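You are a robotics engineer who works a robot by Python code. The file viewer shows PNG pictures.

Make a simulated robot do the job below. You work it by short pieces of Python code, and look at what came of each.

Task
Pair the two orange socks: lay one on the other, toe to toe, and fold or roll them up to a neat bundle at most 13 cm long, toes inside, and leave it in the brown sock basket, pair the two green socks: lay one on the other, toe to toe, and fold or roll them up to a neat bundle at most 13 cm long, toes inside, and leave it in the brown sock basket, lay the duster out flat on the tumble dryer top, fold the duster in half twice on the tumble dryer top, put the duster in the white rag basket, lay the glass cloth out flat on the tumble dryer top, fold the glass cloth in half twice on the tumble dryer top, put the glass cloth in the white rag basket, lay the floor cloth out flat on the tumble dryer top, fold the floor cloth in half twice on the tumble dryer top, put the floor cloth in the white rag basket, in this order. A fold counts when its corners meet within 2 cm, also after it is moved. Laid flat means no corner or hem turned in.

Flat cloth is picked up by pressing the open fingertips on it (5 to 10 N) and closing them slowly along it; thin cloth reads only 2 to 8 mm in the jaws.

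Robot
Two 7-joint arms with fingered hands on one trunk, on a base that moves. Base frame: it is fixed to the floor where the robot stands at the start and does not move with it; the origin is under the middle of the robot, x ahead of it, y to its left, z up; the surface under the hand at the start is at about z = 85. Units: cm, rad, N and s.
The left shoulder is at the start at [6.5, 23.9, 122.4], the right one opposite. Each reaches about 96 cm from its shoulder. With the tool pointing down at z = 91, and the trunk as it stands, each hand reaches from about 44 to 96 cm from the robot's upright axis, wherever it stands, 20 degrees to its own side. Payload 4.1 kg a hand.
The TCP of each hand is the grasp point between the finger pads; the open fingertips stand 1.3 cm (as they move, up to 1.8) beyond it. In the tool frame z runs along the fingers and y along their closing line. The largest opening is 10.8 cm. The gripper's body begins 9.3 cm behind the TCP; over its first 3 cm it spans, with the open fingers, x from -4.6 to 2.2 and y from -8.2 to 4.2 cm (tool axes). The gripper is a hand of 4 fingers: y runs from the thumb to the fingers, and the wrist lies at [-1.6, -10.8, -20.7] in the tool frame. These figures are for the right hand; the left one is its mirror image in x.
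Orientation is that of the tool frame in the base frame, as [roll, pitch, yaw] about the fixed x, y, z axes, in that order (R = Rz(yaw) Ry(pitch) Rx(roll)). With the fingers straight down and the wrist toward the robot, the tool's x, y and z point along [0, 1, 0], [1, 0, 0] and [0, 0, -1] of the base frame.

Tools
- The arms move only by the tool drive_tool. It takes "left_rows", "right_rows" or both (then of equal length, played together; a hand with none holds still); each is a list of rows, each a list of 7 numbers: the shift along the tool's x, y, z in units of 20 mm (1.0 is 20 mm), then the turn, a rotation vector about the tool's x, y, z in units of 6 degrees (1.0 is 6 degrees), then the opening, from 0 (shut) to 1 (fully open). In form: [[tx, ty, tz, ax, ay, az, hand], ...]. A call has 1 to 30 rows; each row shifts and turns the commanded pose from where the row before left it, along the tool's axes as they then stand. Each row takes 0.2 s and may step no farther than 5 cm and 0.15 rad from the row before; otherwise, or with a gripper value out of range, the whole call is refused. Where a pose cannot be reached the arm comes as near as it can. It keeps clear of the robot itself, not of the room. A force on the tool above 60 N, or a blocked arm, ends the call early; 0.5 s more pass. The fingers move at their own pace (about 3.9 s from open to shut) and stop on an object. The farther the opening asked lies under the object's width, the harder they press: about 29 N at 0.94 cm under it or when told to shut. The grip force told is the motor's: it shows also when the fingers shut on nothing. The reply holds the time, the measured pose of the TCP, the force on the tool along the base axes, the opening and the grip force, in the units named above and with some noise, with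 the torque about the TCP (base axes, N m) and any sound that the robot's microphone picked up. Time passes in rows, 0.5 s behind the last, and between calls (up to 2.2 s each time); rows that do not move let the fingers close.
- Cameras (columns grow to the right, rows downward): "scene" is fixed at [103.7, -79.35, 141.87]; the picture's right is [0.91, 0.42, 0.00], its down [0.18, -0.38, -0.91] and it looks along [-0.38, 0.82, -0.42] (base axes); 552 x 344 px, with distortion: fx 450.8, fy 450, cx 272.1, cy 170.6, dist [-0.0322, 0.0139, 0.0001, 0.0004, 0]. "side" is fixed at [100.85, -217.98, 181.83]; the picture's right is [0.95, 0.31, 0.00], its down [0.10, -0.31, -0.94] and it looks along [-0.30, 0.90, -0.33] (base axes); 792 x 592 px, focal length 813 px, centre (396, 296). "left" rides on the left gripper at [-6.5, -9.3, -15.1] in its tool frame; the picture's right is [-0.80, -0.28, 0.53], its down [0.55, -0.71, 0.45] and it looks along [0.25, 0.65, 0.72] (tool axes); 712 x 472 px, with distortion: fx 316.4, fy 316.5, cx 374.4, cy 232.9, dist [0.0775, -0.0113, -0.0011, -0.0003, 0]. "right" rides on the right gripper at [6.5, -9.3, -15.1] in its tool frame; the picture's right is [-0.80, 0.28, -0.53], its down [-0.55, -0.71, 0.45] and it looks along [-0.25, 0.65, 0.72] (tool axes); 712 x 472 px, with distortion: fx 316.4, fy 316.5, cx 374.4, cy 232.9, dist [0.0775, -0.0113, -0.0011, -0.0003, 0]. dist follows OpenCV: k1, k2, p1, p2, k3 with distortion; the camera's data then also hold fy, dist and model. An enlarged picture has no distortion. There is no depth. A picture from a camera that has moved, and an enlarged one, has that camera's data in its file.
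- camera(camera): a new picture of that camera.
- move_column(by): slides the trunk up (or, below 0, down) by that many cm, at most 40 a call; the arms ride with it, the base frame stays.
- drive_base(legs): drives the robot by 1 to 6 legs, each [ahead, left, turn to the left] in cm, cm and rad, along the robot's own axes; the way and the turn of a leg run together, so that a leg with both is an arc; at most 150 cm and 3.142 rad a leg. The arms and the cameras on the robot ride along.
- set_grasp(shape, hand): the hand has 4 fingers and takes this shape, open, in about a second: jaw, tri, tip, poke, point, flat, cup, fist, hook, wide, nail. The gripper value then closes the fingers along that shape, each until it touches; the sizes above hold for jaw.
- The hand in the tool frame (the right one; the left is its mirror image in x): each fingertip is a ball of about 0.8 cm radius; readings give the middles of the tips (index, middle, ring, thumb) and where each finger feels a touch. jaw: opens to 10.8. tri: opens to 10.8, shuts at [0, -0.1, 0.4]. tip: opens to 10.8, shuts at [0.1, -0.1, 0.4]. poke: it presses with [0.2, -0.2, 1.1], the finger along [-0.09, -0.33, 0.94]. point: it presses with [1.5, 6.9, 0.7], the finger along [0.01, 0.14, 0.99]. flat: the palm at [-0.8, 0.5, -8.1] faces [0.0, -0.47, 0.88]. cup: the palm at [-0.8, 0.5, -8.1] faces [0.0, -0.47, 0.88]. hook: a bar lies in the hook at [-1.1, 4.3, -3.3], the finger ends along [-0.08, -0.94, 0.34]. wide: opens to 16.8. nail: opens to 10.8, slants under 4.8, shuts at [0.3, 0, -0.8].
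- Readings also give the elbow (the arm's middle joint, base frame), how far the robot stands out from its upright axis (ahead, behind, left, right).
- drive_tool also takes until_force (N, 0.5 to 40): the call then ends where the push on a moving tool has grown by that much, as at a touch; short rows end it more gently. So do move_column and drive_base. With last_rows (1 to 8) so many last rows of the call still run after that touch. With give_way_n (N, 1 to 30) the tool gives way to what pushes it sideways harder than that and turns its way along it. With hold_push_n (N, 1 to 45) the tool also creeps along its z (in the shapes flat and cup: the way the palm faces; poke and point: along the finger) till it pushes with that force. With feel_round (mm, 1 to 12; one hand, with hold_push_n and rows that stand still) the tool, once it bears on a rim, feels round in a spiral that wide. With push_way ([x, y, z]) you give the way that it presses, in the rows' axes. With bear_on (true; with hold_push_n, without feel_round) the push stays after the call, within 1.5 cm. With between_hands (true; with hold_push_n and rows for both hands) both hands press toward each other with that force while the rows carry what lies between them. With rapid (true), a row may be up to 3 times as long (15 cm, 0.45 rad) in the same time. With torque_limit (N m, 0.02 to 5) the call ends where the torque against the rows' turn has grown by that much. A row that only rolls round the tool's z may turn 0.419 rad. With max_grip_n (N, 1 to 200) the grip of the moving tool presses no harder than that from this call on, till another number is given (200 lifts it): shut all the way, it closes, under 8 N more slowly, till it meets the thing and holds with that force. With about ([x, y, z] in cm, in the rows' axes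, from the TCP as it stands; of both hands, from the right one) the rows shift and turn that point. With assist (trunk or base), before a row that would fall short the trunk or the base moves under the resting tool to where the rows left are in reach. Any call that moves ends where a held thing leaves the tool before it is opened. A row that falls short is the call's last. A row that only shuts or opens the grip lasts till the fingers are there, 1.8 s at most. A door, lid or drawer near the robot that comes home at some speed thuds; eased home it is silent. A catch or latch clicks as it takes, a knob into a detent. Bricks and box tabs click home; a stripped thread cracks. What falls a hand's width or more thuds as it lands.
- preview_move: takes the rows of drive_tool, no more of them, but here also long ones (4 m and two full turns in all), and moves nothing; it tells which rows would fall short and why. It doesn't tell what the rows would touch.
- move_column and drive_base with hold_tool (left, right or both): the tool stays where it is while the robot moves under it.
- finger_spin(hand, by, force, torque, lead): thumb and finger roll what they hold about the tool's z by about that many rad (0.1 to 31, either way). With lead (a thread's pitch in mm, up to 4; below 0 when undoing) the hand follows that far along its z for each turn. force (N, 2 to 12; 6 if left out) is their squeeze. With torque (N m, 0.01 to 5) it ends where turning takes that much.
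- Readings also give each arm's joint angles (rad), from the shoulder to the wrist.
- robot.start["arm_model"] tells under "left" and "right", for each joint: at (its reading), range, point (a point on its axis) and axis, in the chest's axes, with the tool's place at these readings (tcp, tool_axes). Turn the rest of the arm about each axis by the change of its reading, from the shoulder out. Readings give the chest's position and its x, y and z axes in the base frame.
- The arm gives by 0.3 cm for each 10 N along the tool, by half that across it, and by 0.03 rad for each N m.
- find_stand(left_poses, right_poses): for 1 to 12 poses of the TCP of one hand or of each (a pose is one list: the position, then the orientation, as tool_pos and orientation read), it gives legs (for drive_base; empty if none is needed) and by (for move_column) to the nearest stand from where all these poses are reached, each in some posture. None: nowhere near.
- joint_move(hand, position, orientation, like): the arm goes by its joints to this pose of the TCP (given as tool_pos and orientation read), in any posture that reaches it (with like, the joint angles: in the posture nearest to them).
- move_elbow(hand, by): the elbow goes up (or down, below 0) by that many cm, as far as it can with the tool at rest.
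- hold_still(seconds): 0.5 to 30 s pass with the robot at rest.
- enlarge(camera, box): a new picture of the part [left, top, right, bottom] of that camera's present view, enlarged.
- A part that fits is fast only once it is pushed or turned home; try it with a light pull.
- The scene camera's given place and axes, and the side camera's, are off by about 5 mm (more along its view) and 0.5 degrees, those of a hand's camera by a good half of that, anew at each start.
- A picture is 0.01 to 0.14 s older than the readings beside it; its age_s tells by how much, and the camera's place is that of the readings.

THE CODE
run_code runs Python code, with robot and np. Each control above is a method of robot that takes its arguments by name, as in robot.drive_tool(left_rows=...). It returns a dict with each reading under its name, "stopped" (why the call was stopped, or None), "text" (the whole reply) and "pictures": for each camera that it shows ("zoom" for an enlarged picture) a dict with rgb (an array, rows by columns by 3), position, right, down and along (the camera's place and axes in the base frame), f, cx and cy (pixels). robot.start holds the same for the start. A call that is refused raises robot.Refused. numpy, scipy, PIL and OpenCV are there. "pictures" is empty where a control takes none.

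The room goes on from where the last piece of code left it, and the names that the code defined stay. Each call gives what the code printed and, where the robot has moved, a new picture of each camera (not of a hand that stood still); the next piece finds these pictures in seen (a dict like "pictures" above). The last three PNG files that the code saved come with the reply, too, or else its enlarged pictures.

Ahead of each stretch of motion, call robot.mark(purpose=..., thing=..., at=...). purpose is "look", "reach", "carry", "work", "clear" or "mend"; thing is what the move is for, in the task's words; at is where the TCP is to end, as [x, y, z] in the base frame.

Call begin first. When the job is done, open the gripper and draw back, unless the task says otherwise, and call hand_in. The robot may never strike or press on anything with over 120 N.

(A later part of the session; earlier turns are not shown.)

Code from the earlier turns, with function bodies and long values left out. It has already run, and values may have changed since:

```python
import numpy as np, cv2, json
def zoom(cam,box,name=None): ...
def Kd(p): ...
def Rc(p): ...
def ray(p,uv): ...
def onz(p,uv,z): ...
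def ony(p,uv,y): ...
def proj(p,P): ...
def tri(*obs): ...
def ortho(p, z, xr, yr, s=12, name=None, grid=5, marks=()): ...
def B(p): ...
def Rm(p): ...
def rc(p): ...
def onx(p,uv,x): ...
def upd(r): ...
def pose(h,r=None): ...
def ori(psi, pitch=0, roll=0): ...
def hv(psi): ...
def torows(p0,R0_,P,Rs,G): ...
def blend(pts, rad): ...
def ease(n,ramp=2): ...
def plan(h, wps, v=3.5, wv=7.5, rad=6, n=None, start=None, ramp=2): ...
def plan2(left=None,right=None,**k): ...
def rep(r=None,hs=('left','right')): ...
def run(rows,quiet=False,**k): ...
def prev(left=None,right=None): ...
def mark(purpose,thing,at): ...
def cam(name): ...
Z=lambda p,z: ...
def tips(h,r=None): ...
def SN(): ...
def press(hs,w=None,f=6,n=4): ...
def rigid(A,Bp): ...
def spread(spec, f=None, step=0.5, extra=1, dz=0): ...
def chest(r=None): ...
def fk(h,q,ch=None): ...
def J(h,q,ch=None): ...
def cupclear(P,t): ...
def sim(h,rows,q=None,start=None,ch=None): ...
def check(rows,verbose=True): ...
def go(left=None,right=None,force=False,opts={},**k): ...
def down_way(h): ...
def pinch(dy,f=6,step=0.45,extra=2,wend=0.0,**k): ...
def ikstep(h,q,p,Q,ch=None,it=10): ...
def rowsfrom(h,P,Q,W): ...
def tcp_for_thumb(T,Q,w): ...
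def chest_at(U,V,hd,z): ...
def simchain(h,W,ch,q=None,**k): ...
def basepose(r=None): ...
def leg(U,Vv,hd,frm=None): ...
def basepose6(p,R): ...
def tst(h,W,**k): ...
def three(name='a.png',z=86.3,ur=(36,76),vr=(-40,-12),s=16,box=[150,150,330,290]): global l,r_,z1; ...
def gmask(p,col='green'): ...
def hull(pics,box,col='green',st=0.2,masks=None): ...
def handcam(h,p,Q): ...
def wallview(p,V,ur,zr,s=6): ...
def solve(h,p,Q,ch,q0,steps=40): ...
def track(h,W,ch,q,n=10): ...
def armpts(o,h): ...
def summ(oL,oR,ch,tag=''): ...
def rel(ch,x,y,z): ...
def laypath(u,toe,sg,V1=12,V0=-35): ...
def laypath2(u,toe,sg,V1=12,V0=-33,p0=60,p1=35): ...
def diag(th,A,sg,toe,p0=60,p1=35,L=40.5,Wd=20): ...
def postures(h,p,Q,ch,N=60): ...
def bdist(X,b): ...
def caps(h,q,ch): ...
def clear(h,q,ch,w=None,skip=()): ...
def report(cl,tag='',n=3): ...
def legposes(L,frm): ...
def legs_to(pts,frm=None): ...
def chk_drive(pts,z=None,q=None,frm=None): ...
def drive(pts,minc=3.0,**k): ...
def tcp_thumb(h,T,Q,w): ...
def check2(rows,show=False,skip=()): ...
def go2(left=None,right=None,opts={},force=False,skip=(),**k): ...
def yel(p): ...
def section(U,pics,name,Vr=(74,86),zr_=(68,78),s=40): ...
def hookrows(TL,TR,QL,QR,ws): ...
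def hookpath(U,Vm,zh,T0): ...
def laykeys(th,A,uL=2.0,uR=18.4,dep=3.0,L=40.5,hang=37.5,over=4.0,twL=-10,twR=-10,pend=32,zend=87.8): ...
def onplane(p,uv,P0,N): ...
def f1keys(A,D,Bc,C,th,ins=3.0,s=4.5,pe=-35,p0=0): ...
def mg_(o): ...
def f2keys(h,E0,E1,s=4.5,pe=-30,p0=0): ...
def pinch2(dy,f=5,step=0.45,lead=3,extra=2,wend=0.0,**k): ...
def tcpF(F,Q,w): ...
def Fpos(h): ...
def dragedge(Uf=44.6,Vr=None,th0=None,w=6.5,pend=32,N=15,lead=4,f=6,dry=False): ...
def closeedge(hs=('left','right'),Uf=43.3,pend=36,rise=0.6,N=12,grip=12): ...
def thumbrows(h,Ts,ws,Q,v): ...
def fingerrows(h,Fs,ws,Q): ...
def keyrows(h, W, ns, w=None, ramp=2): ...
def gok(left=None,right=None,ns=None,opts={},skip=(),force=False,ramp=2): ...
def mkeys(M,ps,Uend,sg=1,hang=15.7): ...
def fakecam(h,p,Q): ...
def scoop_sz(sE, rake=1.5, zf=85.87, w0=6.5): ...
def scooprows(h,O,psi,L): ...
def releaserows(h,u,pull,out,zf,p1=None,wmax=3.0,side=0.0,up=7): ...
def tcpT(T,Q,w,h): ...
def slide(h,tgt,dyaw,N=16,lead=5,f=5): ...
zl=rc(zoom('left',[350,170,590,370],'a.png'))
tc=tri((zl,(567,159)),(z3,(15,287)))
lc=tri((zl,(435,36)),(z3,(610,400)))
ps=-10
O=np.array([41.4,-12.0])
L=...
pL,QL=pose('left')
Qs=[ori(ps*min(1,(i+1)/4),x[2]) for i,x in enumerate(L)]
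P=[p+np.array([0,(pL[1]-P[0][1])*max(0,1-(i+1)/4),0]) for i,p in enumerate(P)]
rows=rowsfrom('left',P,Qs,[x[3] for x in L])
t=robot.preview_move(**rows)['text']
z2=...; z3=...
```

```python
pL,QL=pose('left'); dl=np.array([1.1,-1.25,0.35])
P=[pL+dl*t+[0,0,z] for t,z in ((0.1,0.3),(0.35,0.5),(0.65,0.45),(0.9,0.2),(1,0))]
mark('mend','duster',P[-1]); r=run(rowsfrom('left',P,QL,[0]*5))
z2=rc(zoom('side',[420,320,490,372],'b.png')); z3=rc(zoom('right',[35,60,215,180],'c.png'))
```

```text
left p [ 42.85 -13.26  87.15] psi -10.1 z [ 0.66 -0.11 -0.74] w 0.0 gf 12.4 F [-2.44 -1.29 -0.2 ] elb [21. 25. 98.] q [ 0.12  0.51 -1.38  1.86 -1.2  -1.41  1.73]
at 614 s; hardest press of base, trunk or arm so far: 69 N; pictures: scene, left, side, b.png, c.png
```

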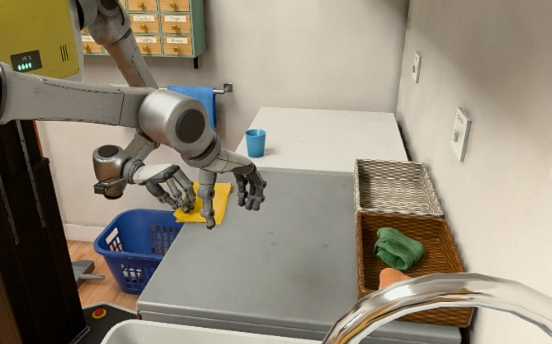

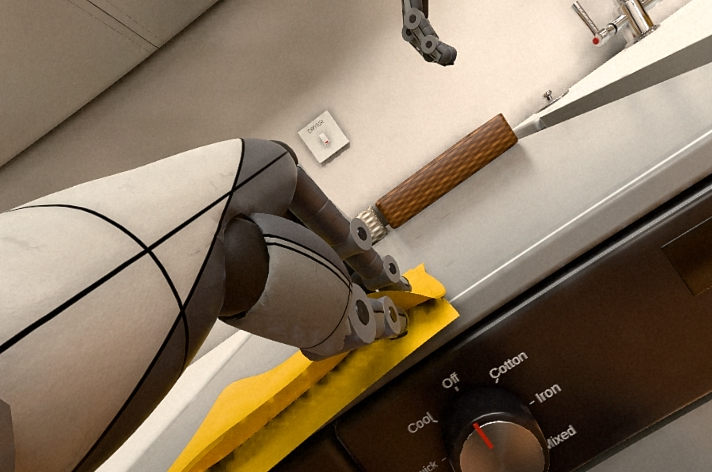

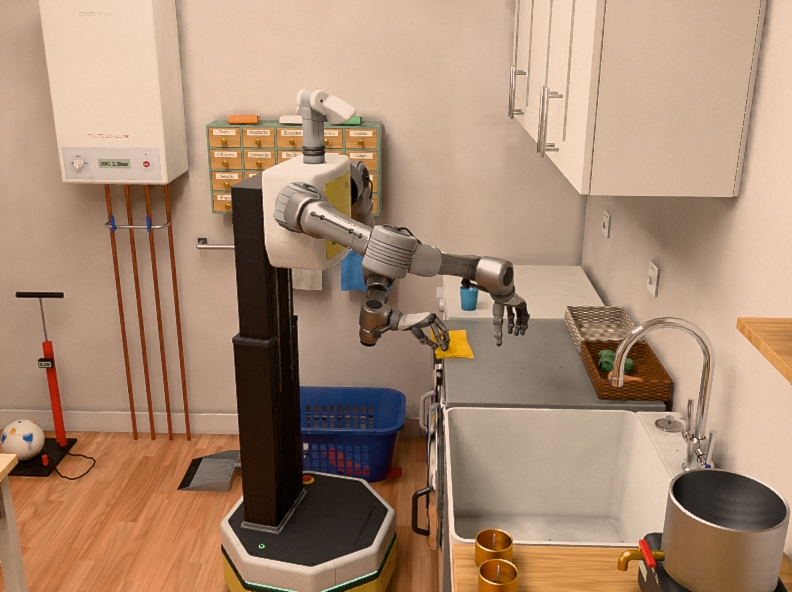

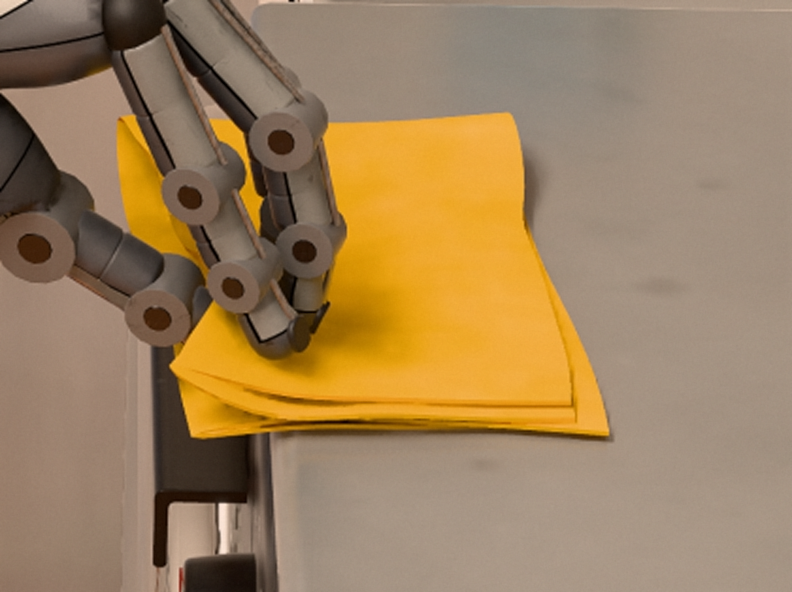

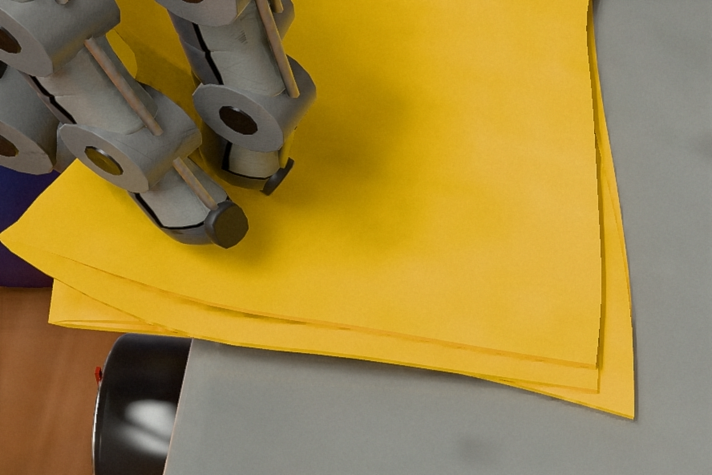

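```python
pL,QL=pose('left'); dl=np.array([0.6,-0.95,0.0])
P=[pL+dl*t+[x,0,z] for t,x,z in ((0,0.2,0.7),(0.15,0.4,1.4),(0.5,0.4,1.5),(0.85,0.35,1.2),(1,0.15,0.5),(1,0,0))]
mark('mend','duster',P[-1]); r=run(rowsfrom('left',P,QL,[0]*6))
z2=rc(zoom('side',[420,320,490,372],'b.png')); z3=rc(zoom('right',[35,60,215,180],'c.png'))
```

```text
left p [ 43.43 -14.25  87.18] psi -10.2 z [ 0.66 -0.11 -0.74] w 0.0 gf 11.8 F [-1.06 -0.43  2.1 ] elb [21. 24. 98.] q [ 0.12  0.48 -1.36  1.85 -1.2  -1.4   1.72]
at 615 s; hardest press of base, trunk or arm so far: 69 N; pictures: scene, left, side, b.png, c.png
```

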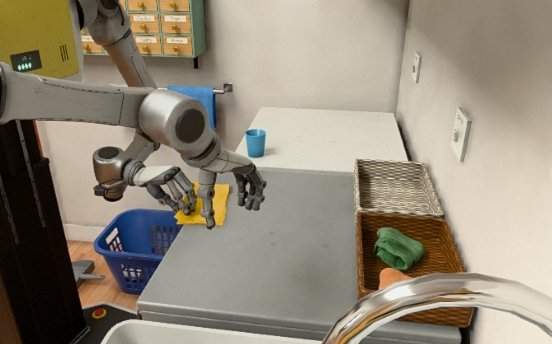

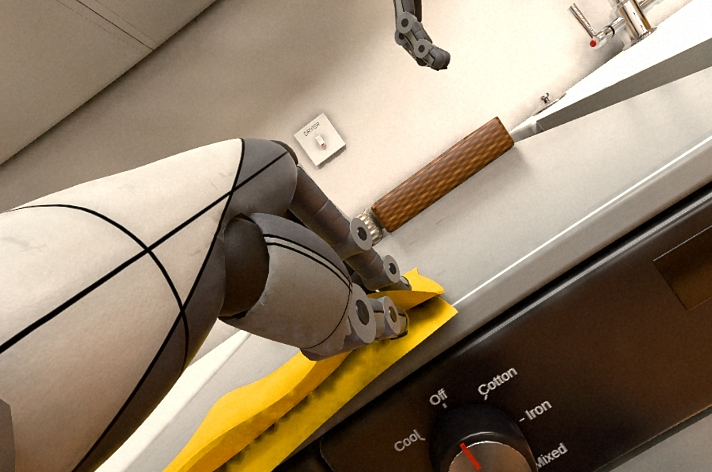

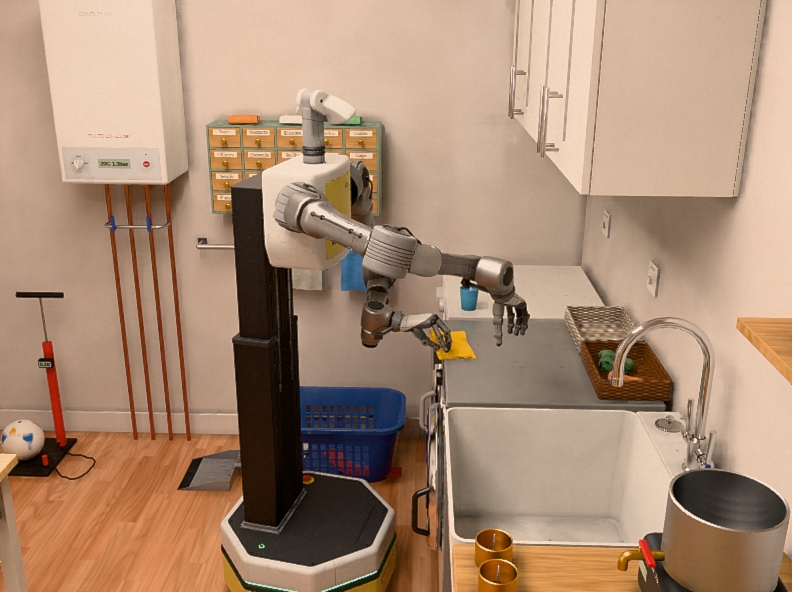

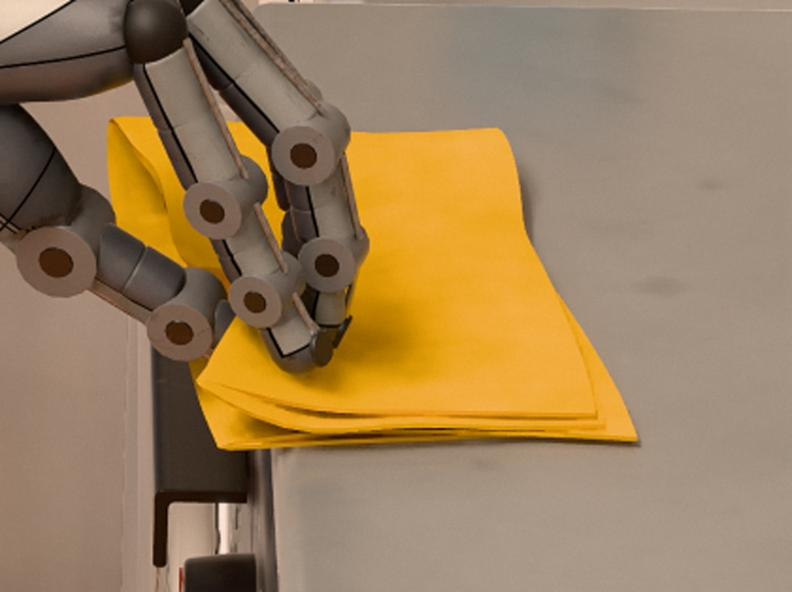

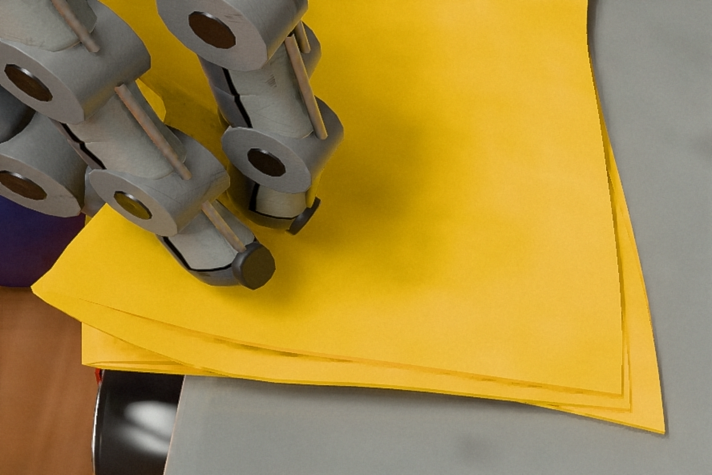

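```python
T=tips('left')[3]; print(T)
Ts=[(T[0],T[1],85.95),(T[0]-.1,T[1],85.95),(T[0]-.7,T[1],85.9),(T[0]-1.6,T[1],85.7),(T[0]-2.7,T[1],85.3),(T[0]-3.9,T[1]+.2,84.8),(37.8,T[1]+1,84.3),(36.9,-11.3,83.8),(36.4,-9.3,83.3),(36.4,-7.6,82.9),(36.7,-6.6,82.6),(36.9,-6.4,82.5)]
ws=[1.3,1.8,2.3,2.8,3.3,3.9,4.5,5.0,5.5,6.0,6.5,6.9]; Qs=[ori(-10+10*max(0,i-5)/6,42-6*max(0,i-5)/6) for i in range(12)]
P=[tcpT(t,q,w,'left') for t,q,w in zip(Ts,Qs,ws)]
rows=rowsfrom('left',P,Qs,ws); check2(rows); mark('reach','duster',P[-1]); r=run(rows); print(tips('left'))
z2=rc(zoom('side',[420,320,490,372],'b.png')); z3=rc(zoom('right',[35,20,245,180],'c.png'))
```

```text
[ 42.94 -14.15  86.1 ]
 chk left n 12 margin 0.50(j6) err 0.00 elb [16. 28. 99.] q [-0.01  0.55 -1.33  1.93 -1.17 -1.51  1.74]
  clear left machines 7.0, panel 7.9, doors 10.0
left p [40.22 -6.71 85.21] psi 0.3 z [ 0.58 -0.   -0.81] w 5.35 gf 0.1 F [-1.34 -1.81  0.4 ] elb [16. 28. 99.] q [-0.01  0.55 -1.33  1.93 -1.16 -1.51  1.75]
[[43.38 -7.62 86.98]
 [43.31 -5.71 87.03]
 [43.27 -3.85 87.3 ]
 [37.5  -6.36 82.84]]
at 619 s; hardest press of base, trunk or arm so far: 69 N; pictures: scene, left, side, b.png, c.png
```

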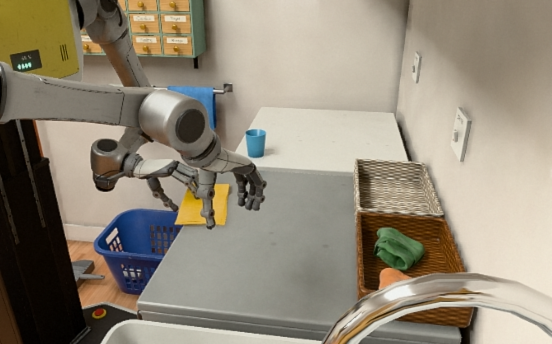

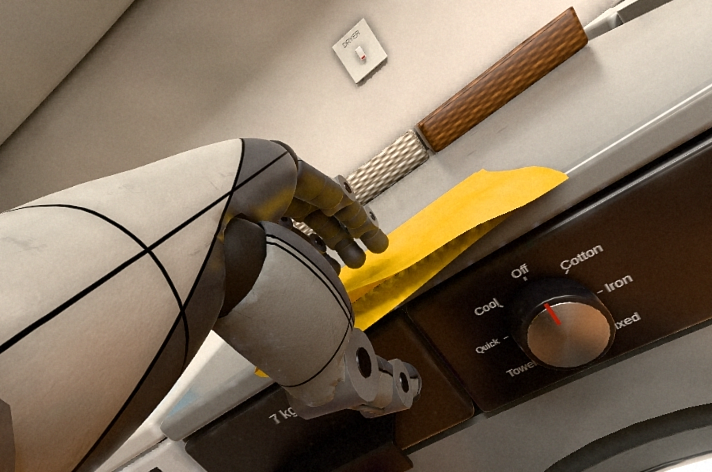

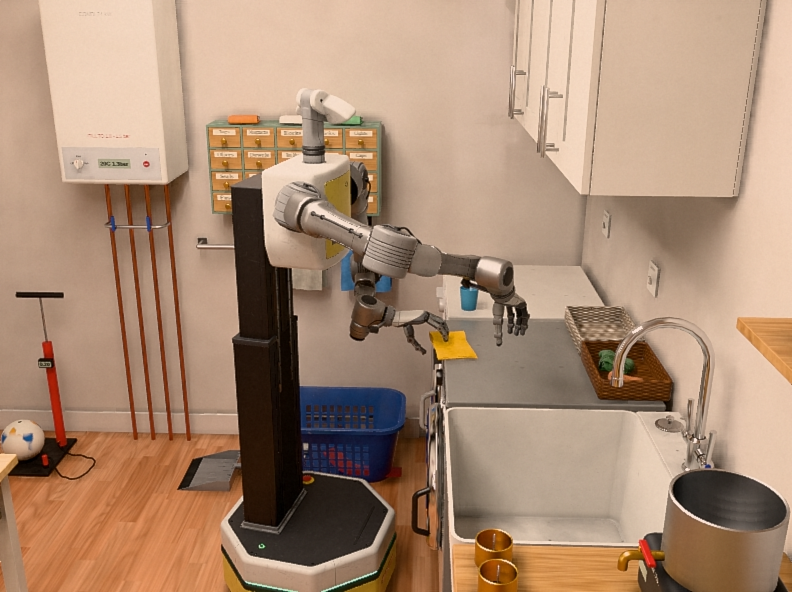

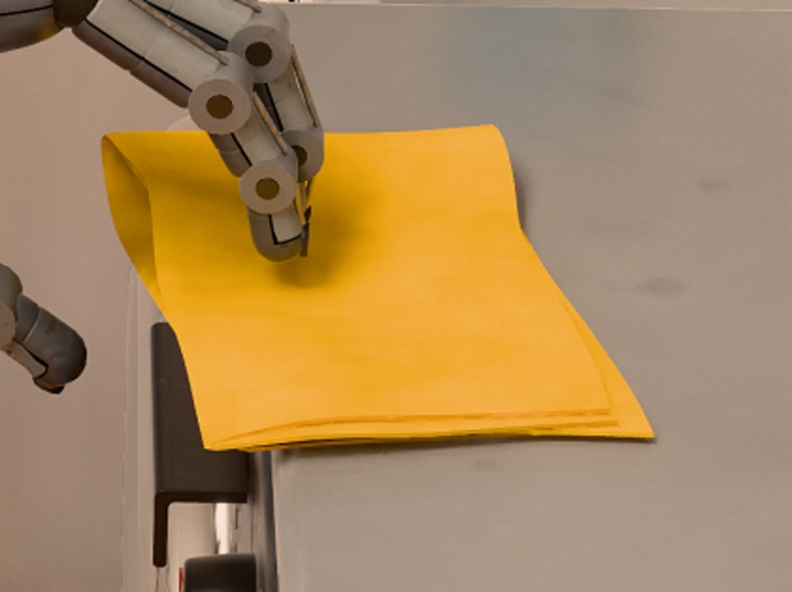

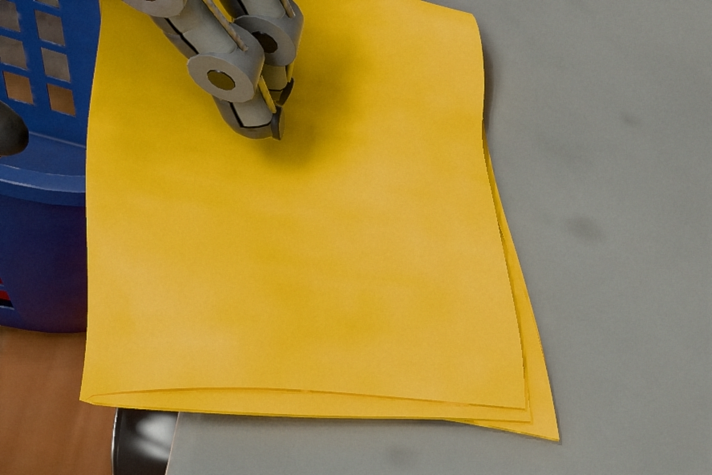

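```python
def pw(T,F): dx,dz=F[0]-T[0],F[1]-T[1]; return (T[0],T[1],np.degrees(np.arctan2(dz,dx)),np.hypot(dx,dz)-1.6)
TAIL=[(-0.1,81.6,55,4.7),(0,82.5,57,4.2),(0.1,83.4,57,3.7),(0.2,84.3,56,3.1),(0.4,85.0,54,2.5),(0.6,85.5,52,1.9),(0.7,85.8,50,1.3),(0.7,85.9,48,0.7),(0.7,86,46,0),(0.7,86,46,0),(0.7,86,46,0)]
L=[pw((-3.7,82.0),(2.9,87.3)),pw((-2.5,81.4),(4.0,87.2)),pw((-1.4,81.0),(4.8,87.0)),pw((-0.8,80.8),(4.9,86.55)),pw((-0.6,80.6),(4.9,86.25)),pw((-0.4,80.6),(4.4,86.25)),pw((-0.2,80.7),(3.9,86.25)),pw((-0.1,80.9),(3.6,86.3))]+TAIL
print(np.round(L[:8],1).tolist())
rows,P=scooprows('left',(41.4,-6.6),0,L); ok=check2(rows); t=robot.preview_move(**rows)['text']; print(t[:100])
if 'every row' in t:
    mark('reach','duster',P[-1]); r=run(rows,max_grip_n=14); print(tips('left'))
    z2=rc(zoom('side',[410,315,490,375],'b.png')); z3=rc(zoom('right',[25,10,245,180],'c.png'))
```

```text
[[-3.7, 82.0, 38.8, 6.9], [-2.5, 81.4, 41.7, 7.1], [-1.4, 81.0, 44.1, 7.0], [-0.8, 80.8, 45.3, 6.5], [-0.6, 80.6, 45.8, 6.3], [-0.4, 80.6, 49.7, 5.8], [-0.2, 80.7, 53.5, 5.3], [-0.1, 80.9, 55.6, 4.9]]
 chk left n 19 margin 0.43(j6) err 0.00 elb [18. 28. 99.] q [ 0.02  0.56 -1.33  1.85 -1.31 -1.52  1.83]
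  clear left panel 4.1, machines 4.9, doors 8.0
every row is in reach
left fingertips at the last pose, as now bent (base frame): [[45.9, 5.0, 89.6]
left p [42.47 -6.65 86.92] psi 0.1 z [ 0.72 -0.   -0.69] w 0.0 gf 13.6 F [-3.03 -0.81  1.8 ] elb [18. 28. 99.] q [ 0.03  0.56 -1.33  1.85 -1.31 -1.52  1.83]
[[42.93 -7.47 86.84]
 [43.12 -5.61 86.78]
 [42.58 -3.82 86.95]
 [41.78 -6.72 85.5 ]]
at 623 s; hardest press of base, trunk or arm so far: 69 N; pictures: scene, left, side, b.png, c.png
```

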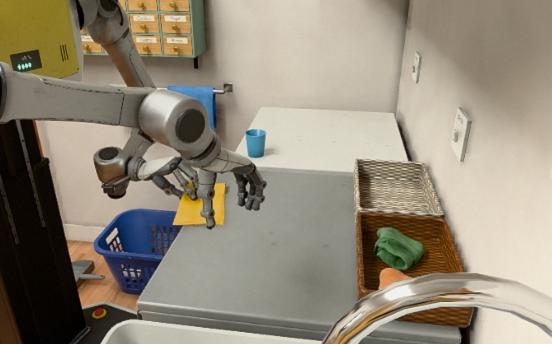

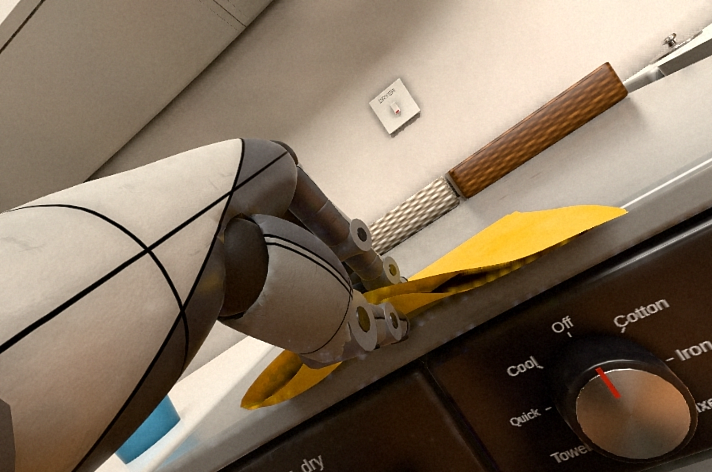

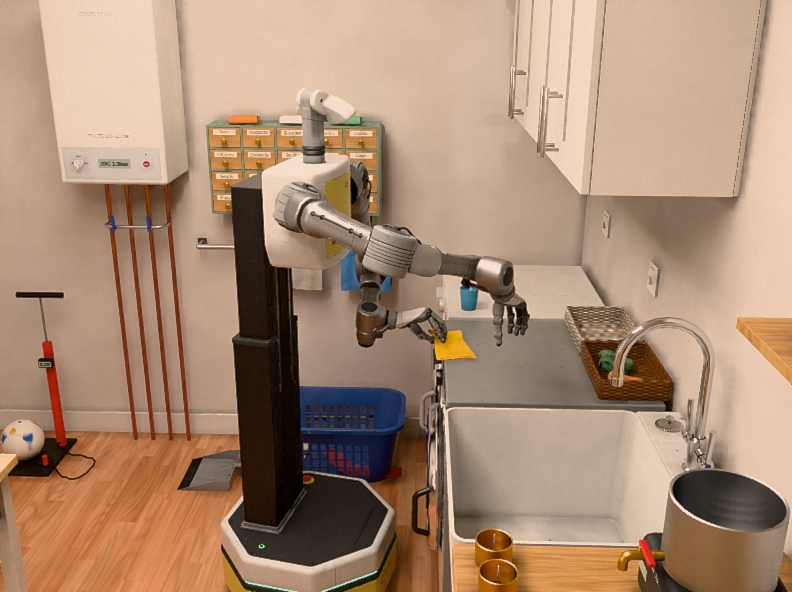

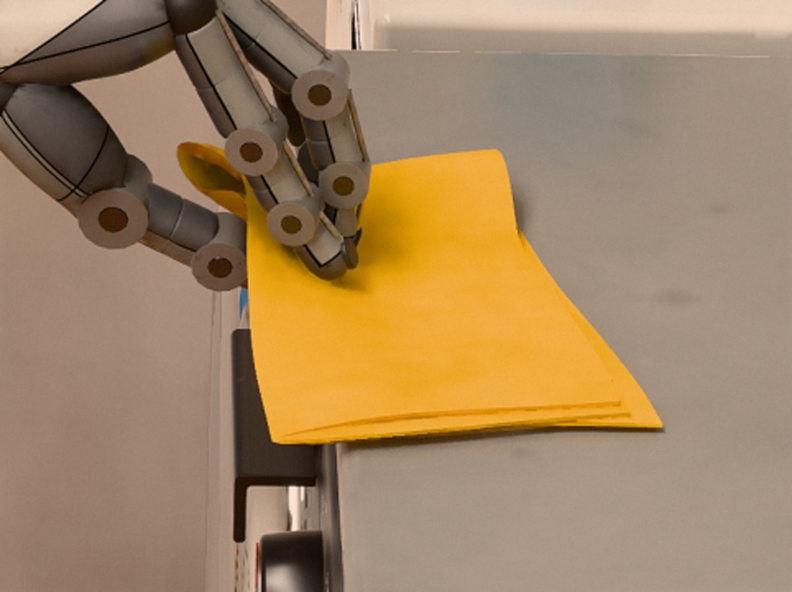

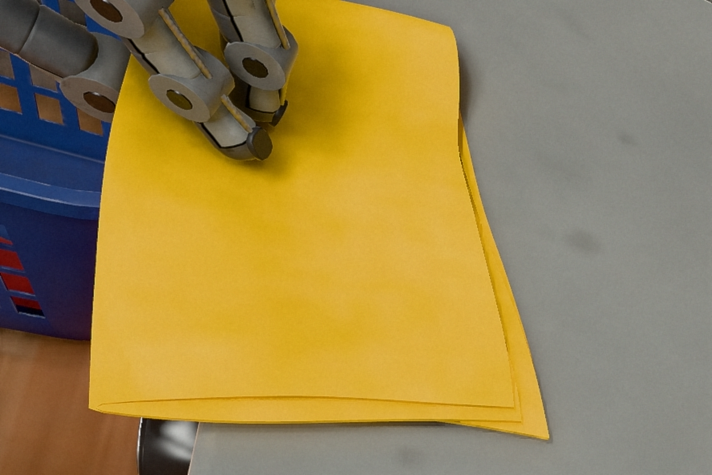

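```python
W=[((43.2,-6.6,90.5),ori(0,46)),((46,-6.3,97),ori(-2,46)),((60,-4,102),ori(-5,46)),((80,-1,102.5),ori(-8,46)),((93.5,0.3,101),ori(-8,46))]
mark('carry','duster',W[-1][0]); r=gok(W,None,[3,4,5,6,6],ramp=3)
if r:
    z2=rc(zoom('side',[540,260,660,370],'b.png')); z1=rc(zoom('scene',[335,100,475,230],'a.png'))
```

```text
chk left n 27 margin 0.32(j4) err 0.00 elb [ 44.  23. 113.] q [ 0.75  0.68 -0.9   1.03 -0.8  -0.48  1.98]
  clear left wallU 7.1, machines 7.8, panel 8.0
  step 3.6 cm 0.6 deg
left p [ 93.54   0.35 100.85] psi -8.1 z [ 0.71 -0.1  -0.7 ] w 0.0 gf 14.0 F [-1.99 -2.66  1.7 ] elb [ 43.  23. 113.] q [ 0.74  0.68 -0.89  1.04 -0.79 -0.49  1.95]
at 630 s; hardest press of base, trunk or arm so far: 69 N; pictures: scene, left, side, b.png, a.png
```

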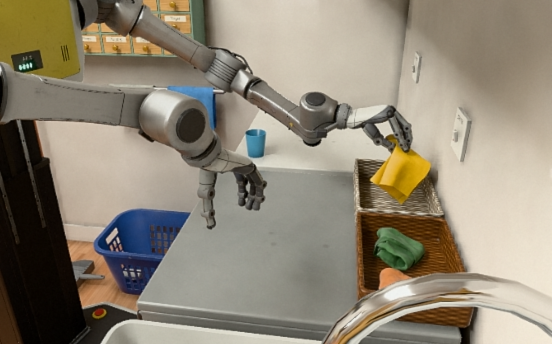

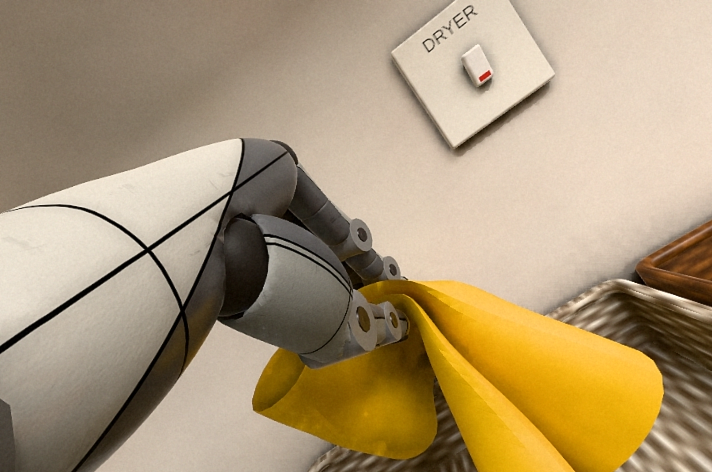

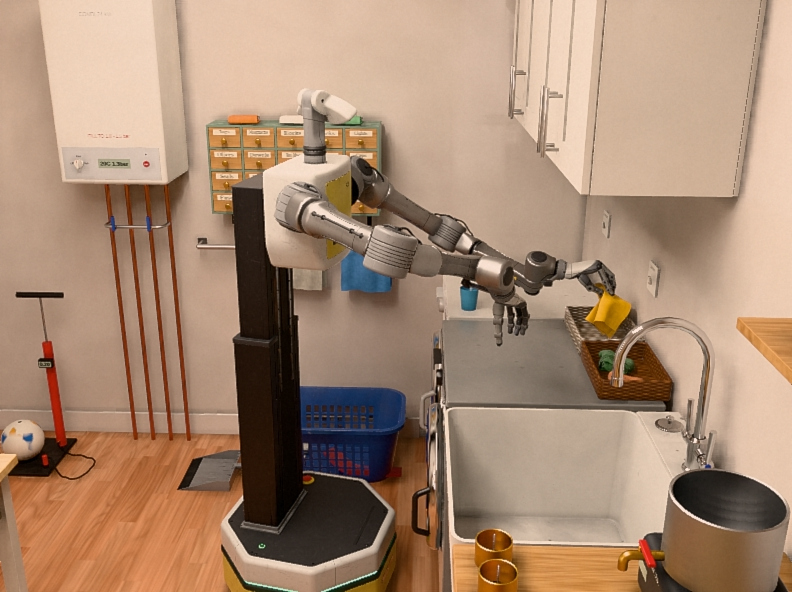

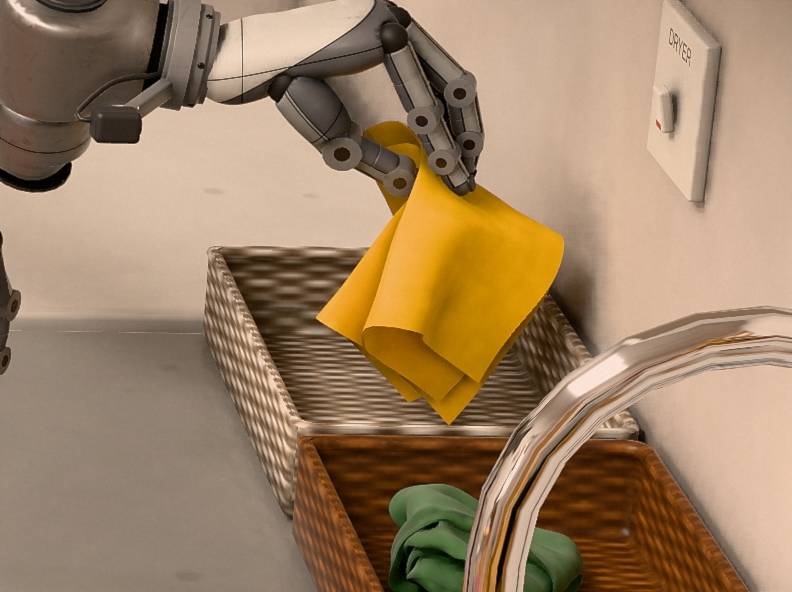

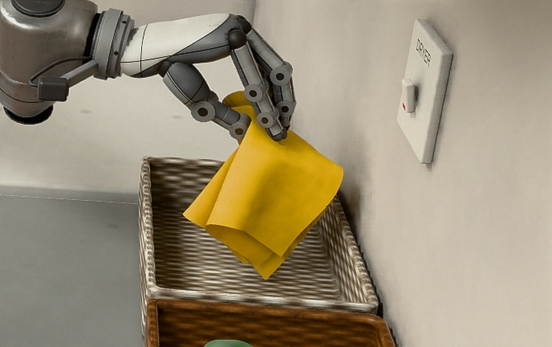

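```python
l=cam('left'); s=cam('scene')
print('fold wing near tip',tri((l,(254,405)),(z1,(228,100))),tri((l,(254,405)),(z2,(372,135))))
print('ridge far',tri((l,(662,385)),(z1,(343,170))),tri((l,(662,385)),(z2,(563,240))))
for nm,a,b in (('low crease',(317,318),(183,213)),('top crease',(365,328),(205,225)),('lowest corner',(447,422),(266,278)),('c2',(410,400),(241,261)),('c3',(478,382),(285,252))):
    print(nm,tri((z2,a),(z1,b)))
print('check tips',tips('left')[0],tri((z2,(462,183)),(z1,(276,132))))
for nm,uv in (('rim FL',(141,157)),('rim FR',(146,292)),('rim BR',(378,312))): print(nm,onz(z1,uv,91.2))
```

```text
fold wing near tip (array([ 90.59,   8.05, 100.48]), [0.07, 0.07]) (array([ 90.02,   7.76, 101.12]), [0.44, 0.44])
ridge far (array([94.98, -7.64, 95.61]), [6.24, 6.24]) (array([93.73, -7.84, 96.31]), [5.87, 5.87])
low crease (array([86.24, -1.69, 93.13]), [0.66, 0.66])
top crease (array([87.78, -7.4 , 94.78]), [0.62, 0.62])
lowest corner (array([94.06, -2.88, 87.47]), [0.78, 0.78])
c2 (array([91.99, -1.48, 88.27]), [0.6, 0.6])
c3 (array([95.87, -1.13, 89.35]), [0.62, 0.62])
check tips [ 93.84  -0.76 100.78] (array([ 94.19,   1.11, 100.54]), [0.48, 0.48])
rim FL [82.95 14.12 91.2 ]
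rim FR [ 83.24 -14.78  91.2 ]
rim BR [102.02 -15.06  91.2 ]
at 631 s; hardest press of base, trunk or arm so far: 69 N; pictures: none, as the robot has not moved
```

```python
W=[((95.8,-3.4,100.8),ori(-8,48)),((96.4,-4.4,98.9),ori(-8,48)),((94.4,-2.3,96.2),ori(-8,43)),((91.8,0,92.9),ori(-8,33))]
mark('carry','duster',W[-1][0]); r=gok(W,None,[4,3,5,5],ramp=2,skip=('baskets',))
if r:
    z2=rc(zoom('side',[540,280,660,370],'b.png')); z1=rc(zoom('scene',[335,130,465,230],'a.png'))
```

```text
chk left n 19 margin 0.69(j4) err 0.00 elb [ 44.  22. 112.] q [ 0.76  0.65 -1.02  1.   -0.44 -0.48  1.74]
  clear left wallU 4.2, cup 9.9, machines 12.0
  step 1.2 cm 2.0 deg
left p [91.75 -0.05 92.89] psi -8.2 z [ 0.54 -0.08 -0.84] w 0.0 gf 14.5 F [ 0.77 -2.08 -0.1 ] elb [ 44.  22. 112.] q [ 0.77  0.66 -1.02  1.   -0.43 -0.48  1.74]
at 635 s; hardest press of base, trunk or arm so far: 69 N; pictures: scene, left, side, b.png, a.png
```

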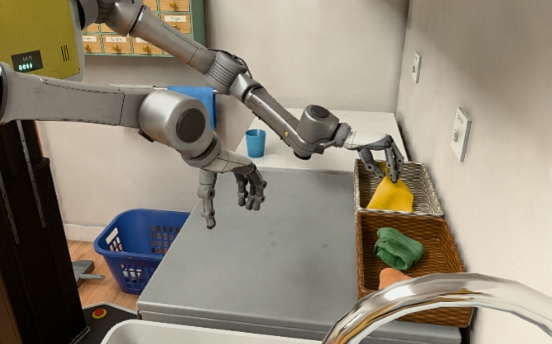

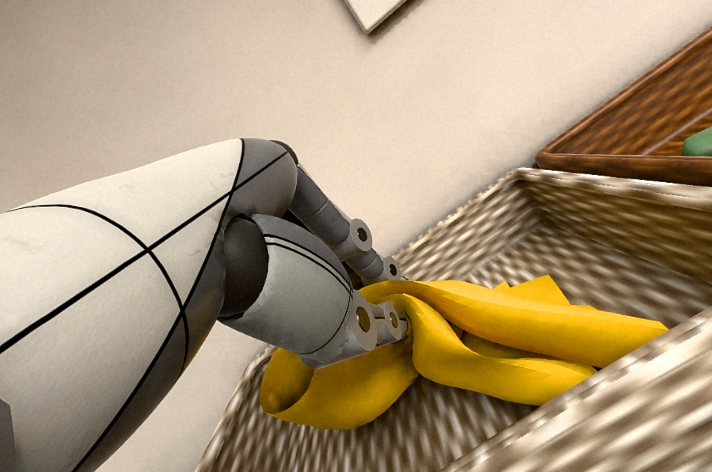

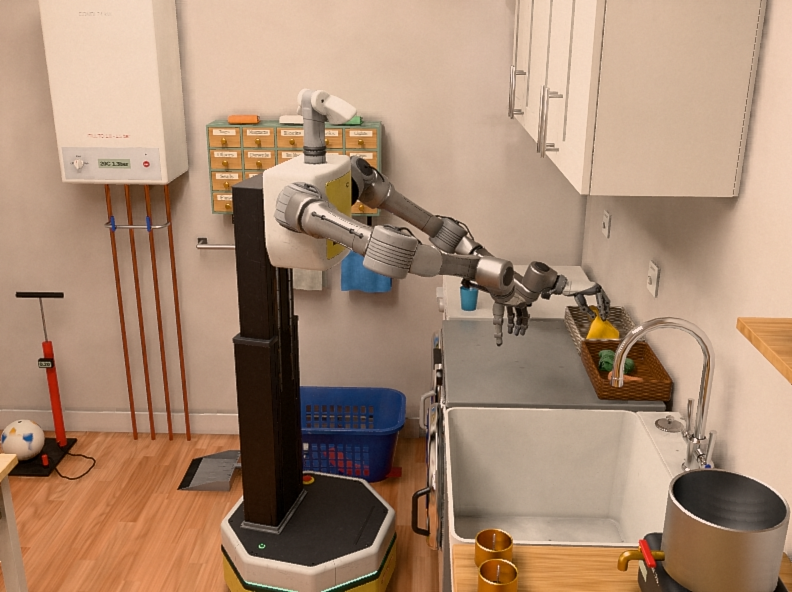

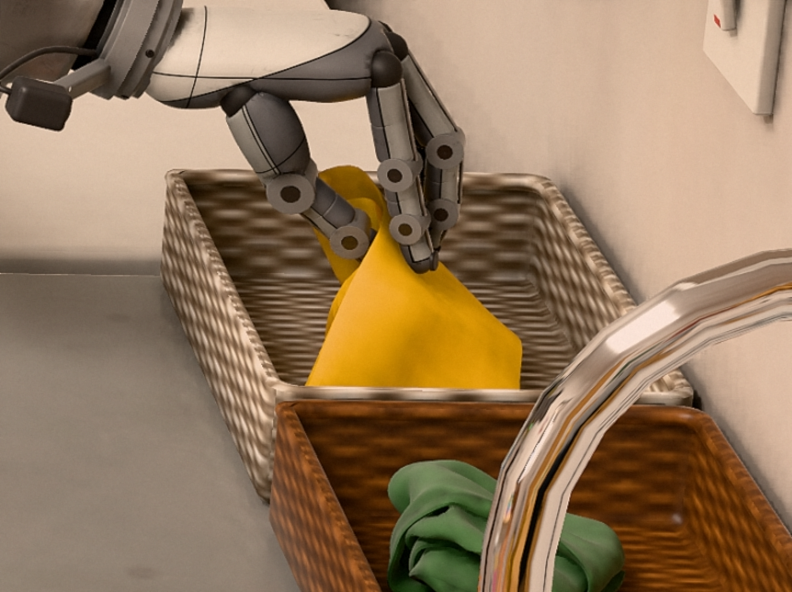

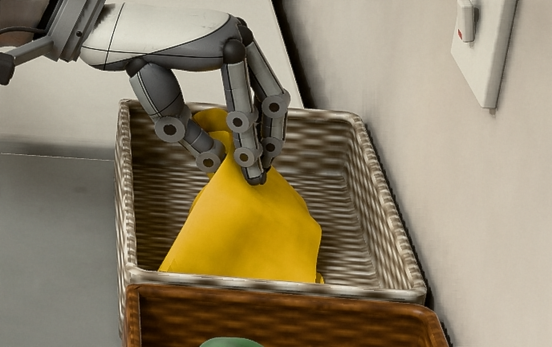

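```python
zl=rc(zoom('left',[380,220,700,440],'c.png')); l=cam('left')
ortho(l,86.0,(80,104),(-16,16),24,'a.png',grid=2,marks=tips('left')); print(l['position'],[onz(l,a,86.1).round(1) for a in ((549,275),(503,282),(668,328),(597,370))])
```

```text
[ 74.91  -4.22 100.55] [array([94. , -9.4, 86.1]), array([96.2, -7. , 86.1]), array([ 87. , -10.3,  86.1]), array([86.9, -6.9, 86.1])]
at 635 s; hardest press of base, trunk or arm so far: 69 N; pictures: c.png, a.png
```

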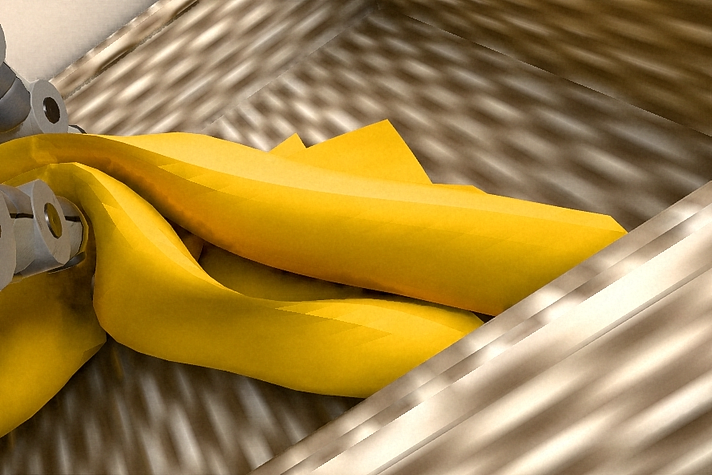

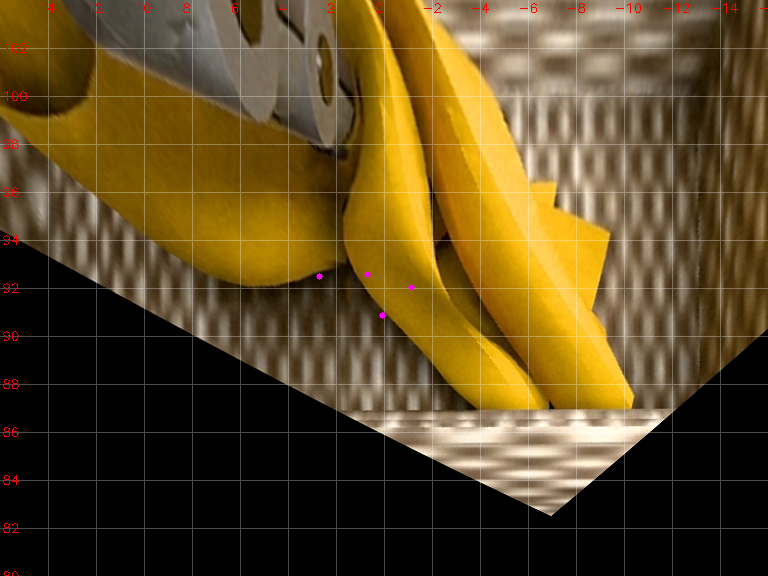

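```python
W=[((90.0,1.3,91.2),ori(-6,20)),((88.5,2.2,89.4),ori(-4,8))]
mark('carry','duster',W[-1][0]); r=gok(W,None,[4,4],ramp=2,skip=('baskets',))
if r:
    l=cam('left'); ortho(l,86.0,(80,104),(-16,16),24,'a.png',grid=2,marks=tips('left')); z1=rc(zoom('scene',[335,130,465,230],'b.png'));zl=rc(zoom('left',[380,180,712,440],'c.png'))
```

```text
chk left n 10 margin 0.98(j4) err 0.00 elb [ 48.  22. 119.] q [ 0.97  0.76 -1.35  1.14  0.49 -0.68  1.31]
  clear left wallU 8.0, machines 10.6, cup 11.0
  step 0.7 cm 3.3 deg
left p [88.54  2.19 89.53] psi -3.9 z [ 0.14 -0.01 -0.99] w 0.0 gf 13.8 F [-0.52  0.35  1.8 ] elb [ 47.  23. 119.] q [ 0.97  0.76 -1.34  1.14  0.49 -0.69  1.31]
at 638 s; hardest press of base, trunk or arm so far: 69 N; pictures: scene, left, side, a.png, b.png, c.png
```

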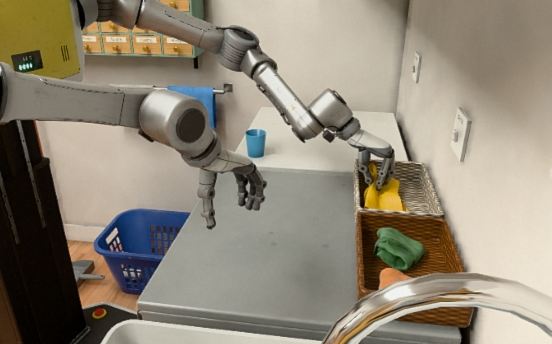

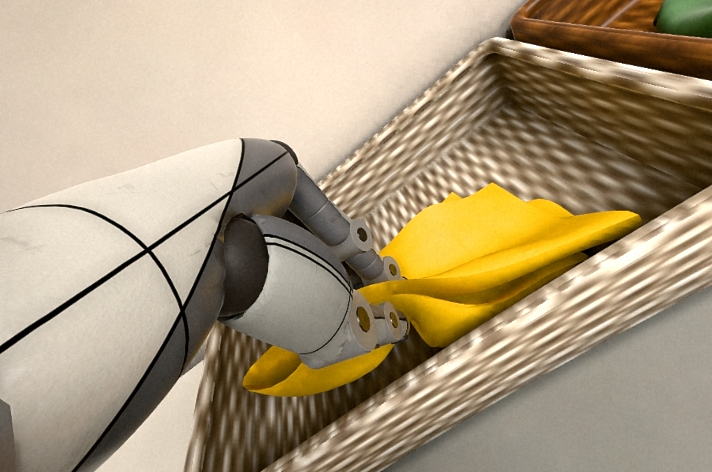

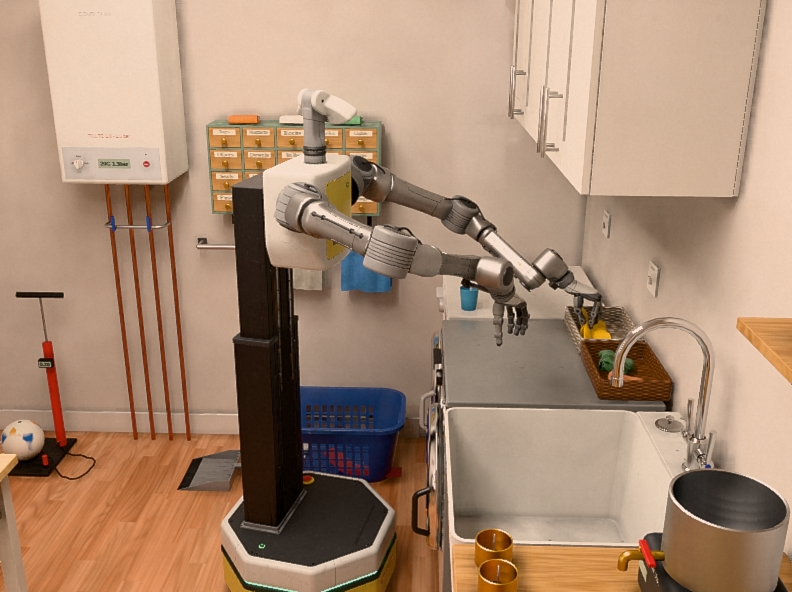

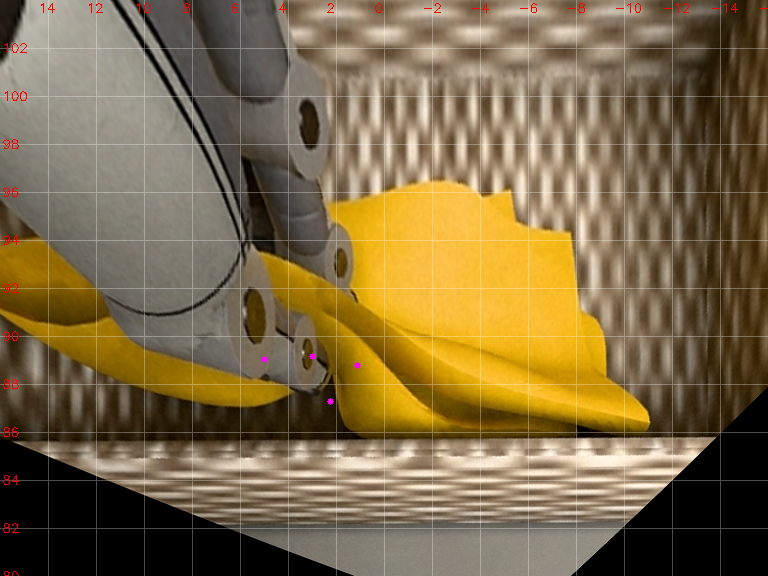

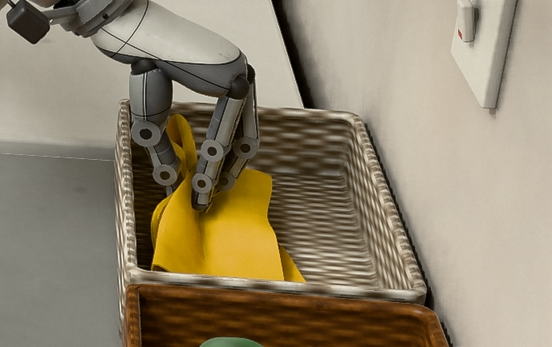

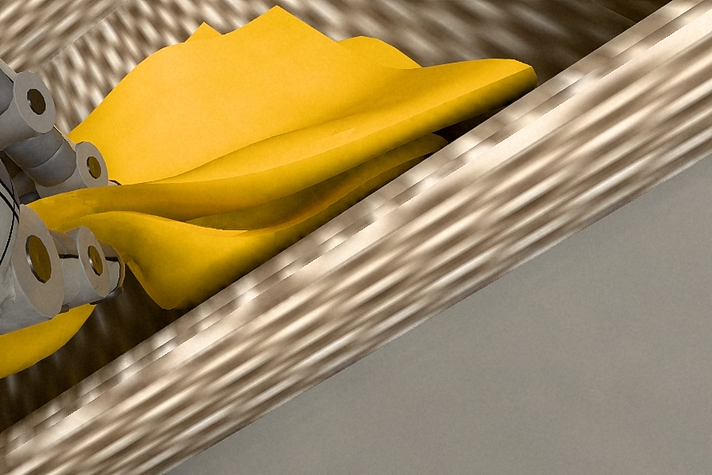

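```python
W=[((90.5,1.0,94),ori(-6,24)),((91.5,-0.5,101),ori(-10,42)),((85,-2,107),ori(-18,54)),((66,-9,106),ori(-36,64)),((50,-16.5,101.5),ori(-50,72))]
mark('mend','duster',W[-1][0]); r=gok(W,None,[4,4,4,6,6],ramp=3,skip=('baskets',))
if r:
    z2=rc(zoom('side',[430,280,540,380],'b.png')); z1=rc(zoom('scene',[170,130,290,250],'a.png'))
```

```text
chk left n 27 margin 0.38(j7) err 0.00 elb [ 28.  33. 106.] q [ 0.24  0.81 -1.    1.87 -2.   -0.68  2.62]
  clear left machines 7.3, wallU 8.1, panel 8.6
  step 3.6 cm 4.6 deg
left p [ 49.96 -16.54 101.48] psi -48.8 z [ 0.61 -0.73 -0.31] w 0.0 gf 14.5 F [-1.48 -0.83  1.  ] elb [ 28.  33. 106.] q [ 0.25  0.81 -1.01  1.86 -2.   -0.69  2.63]
at 645 s; hardest press of base, trunk or arm so far: 69 N; pictures: scene, left, side, b.png, a.png
```

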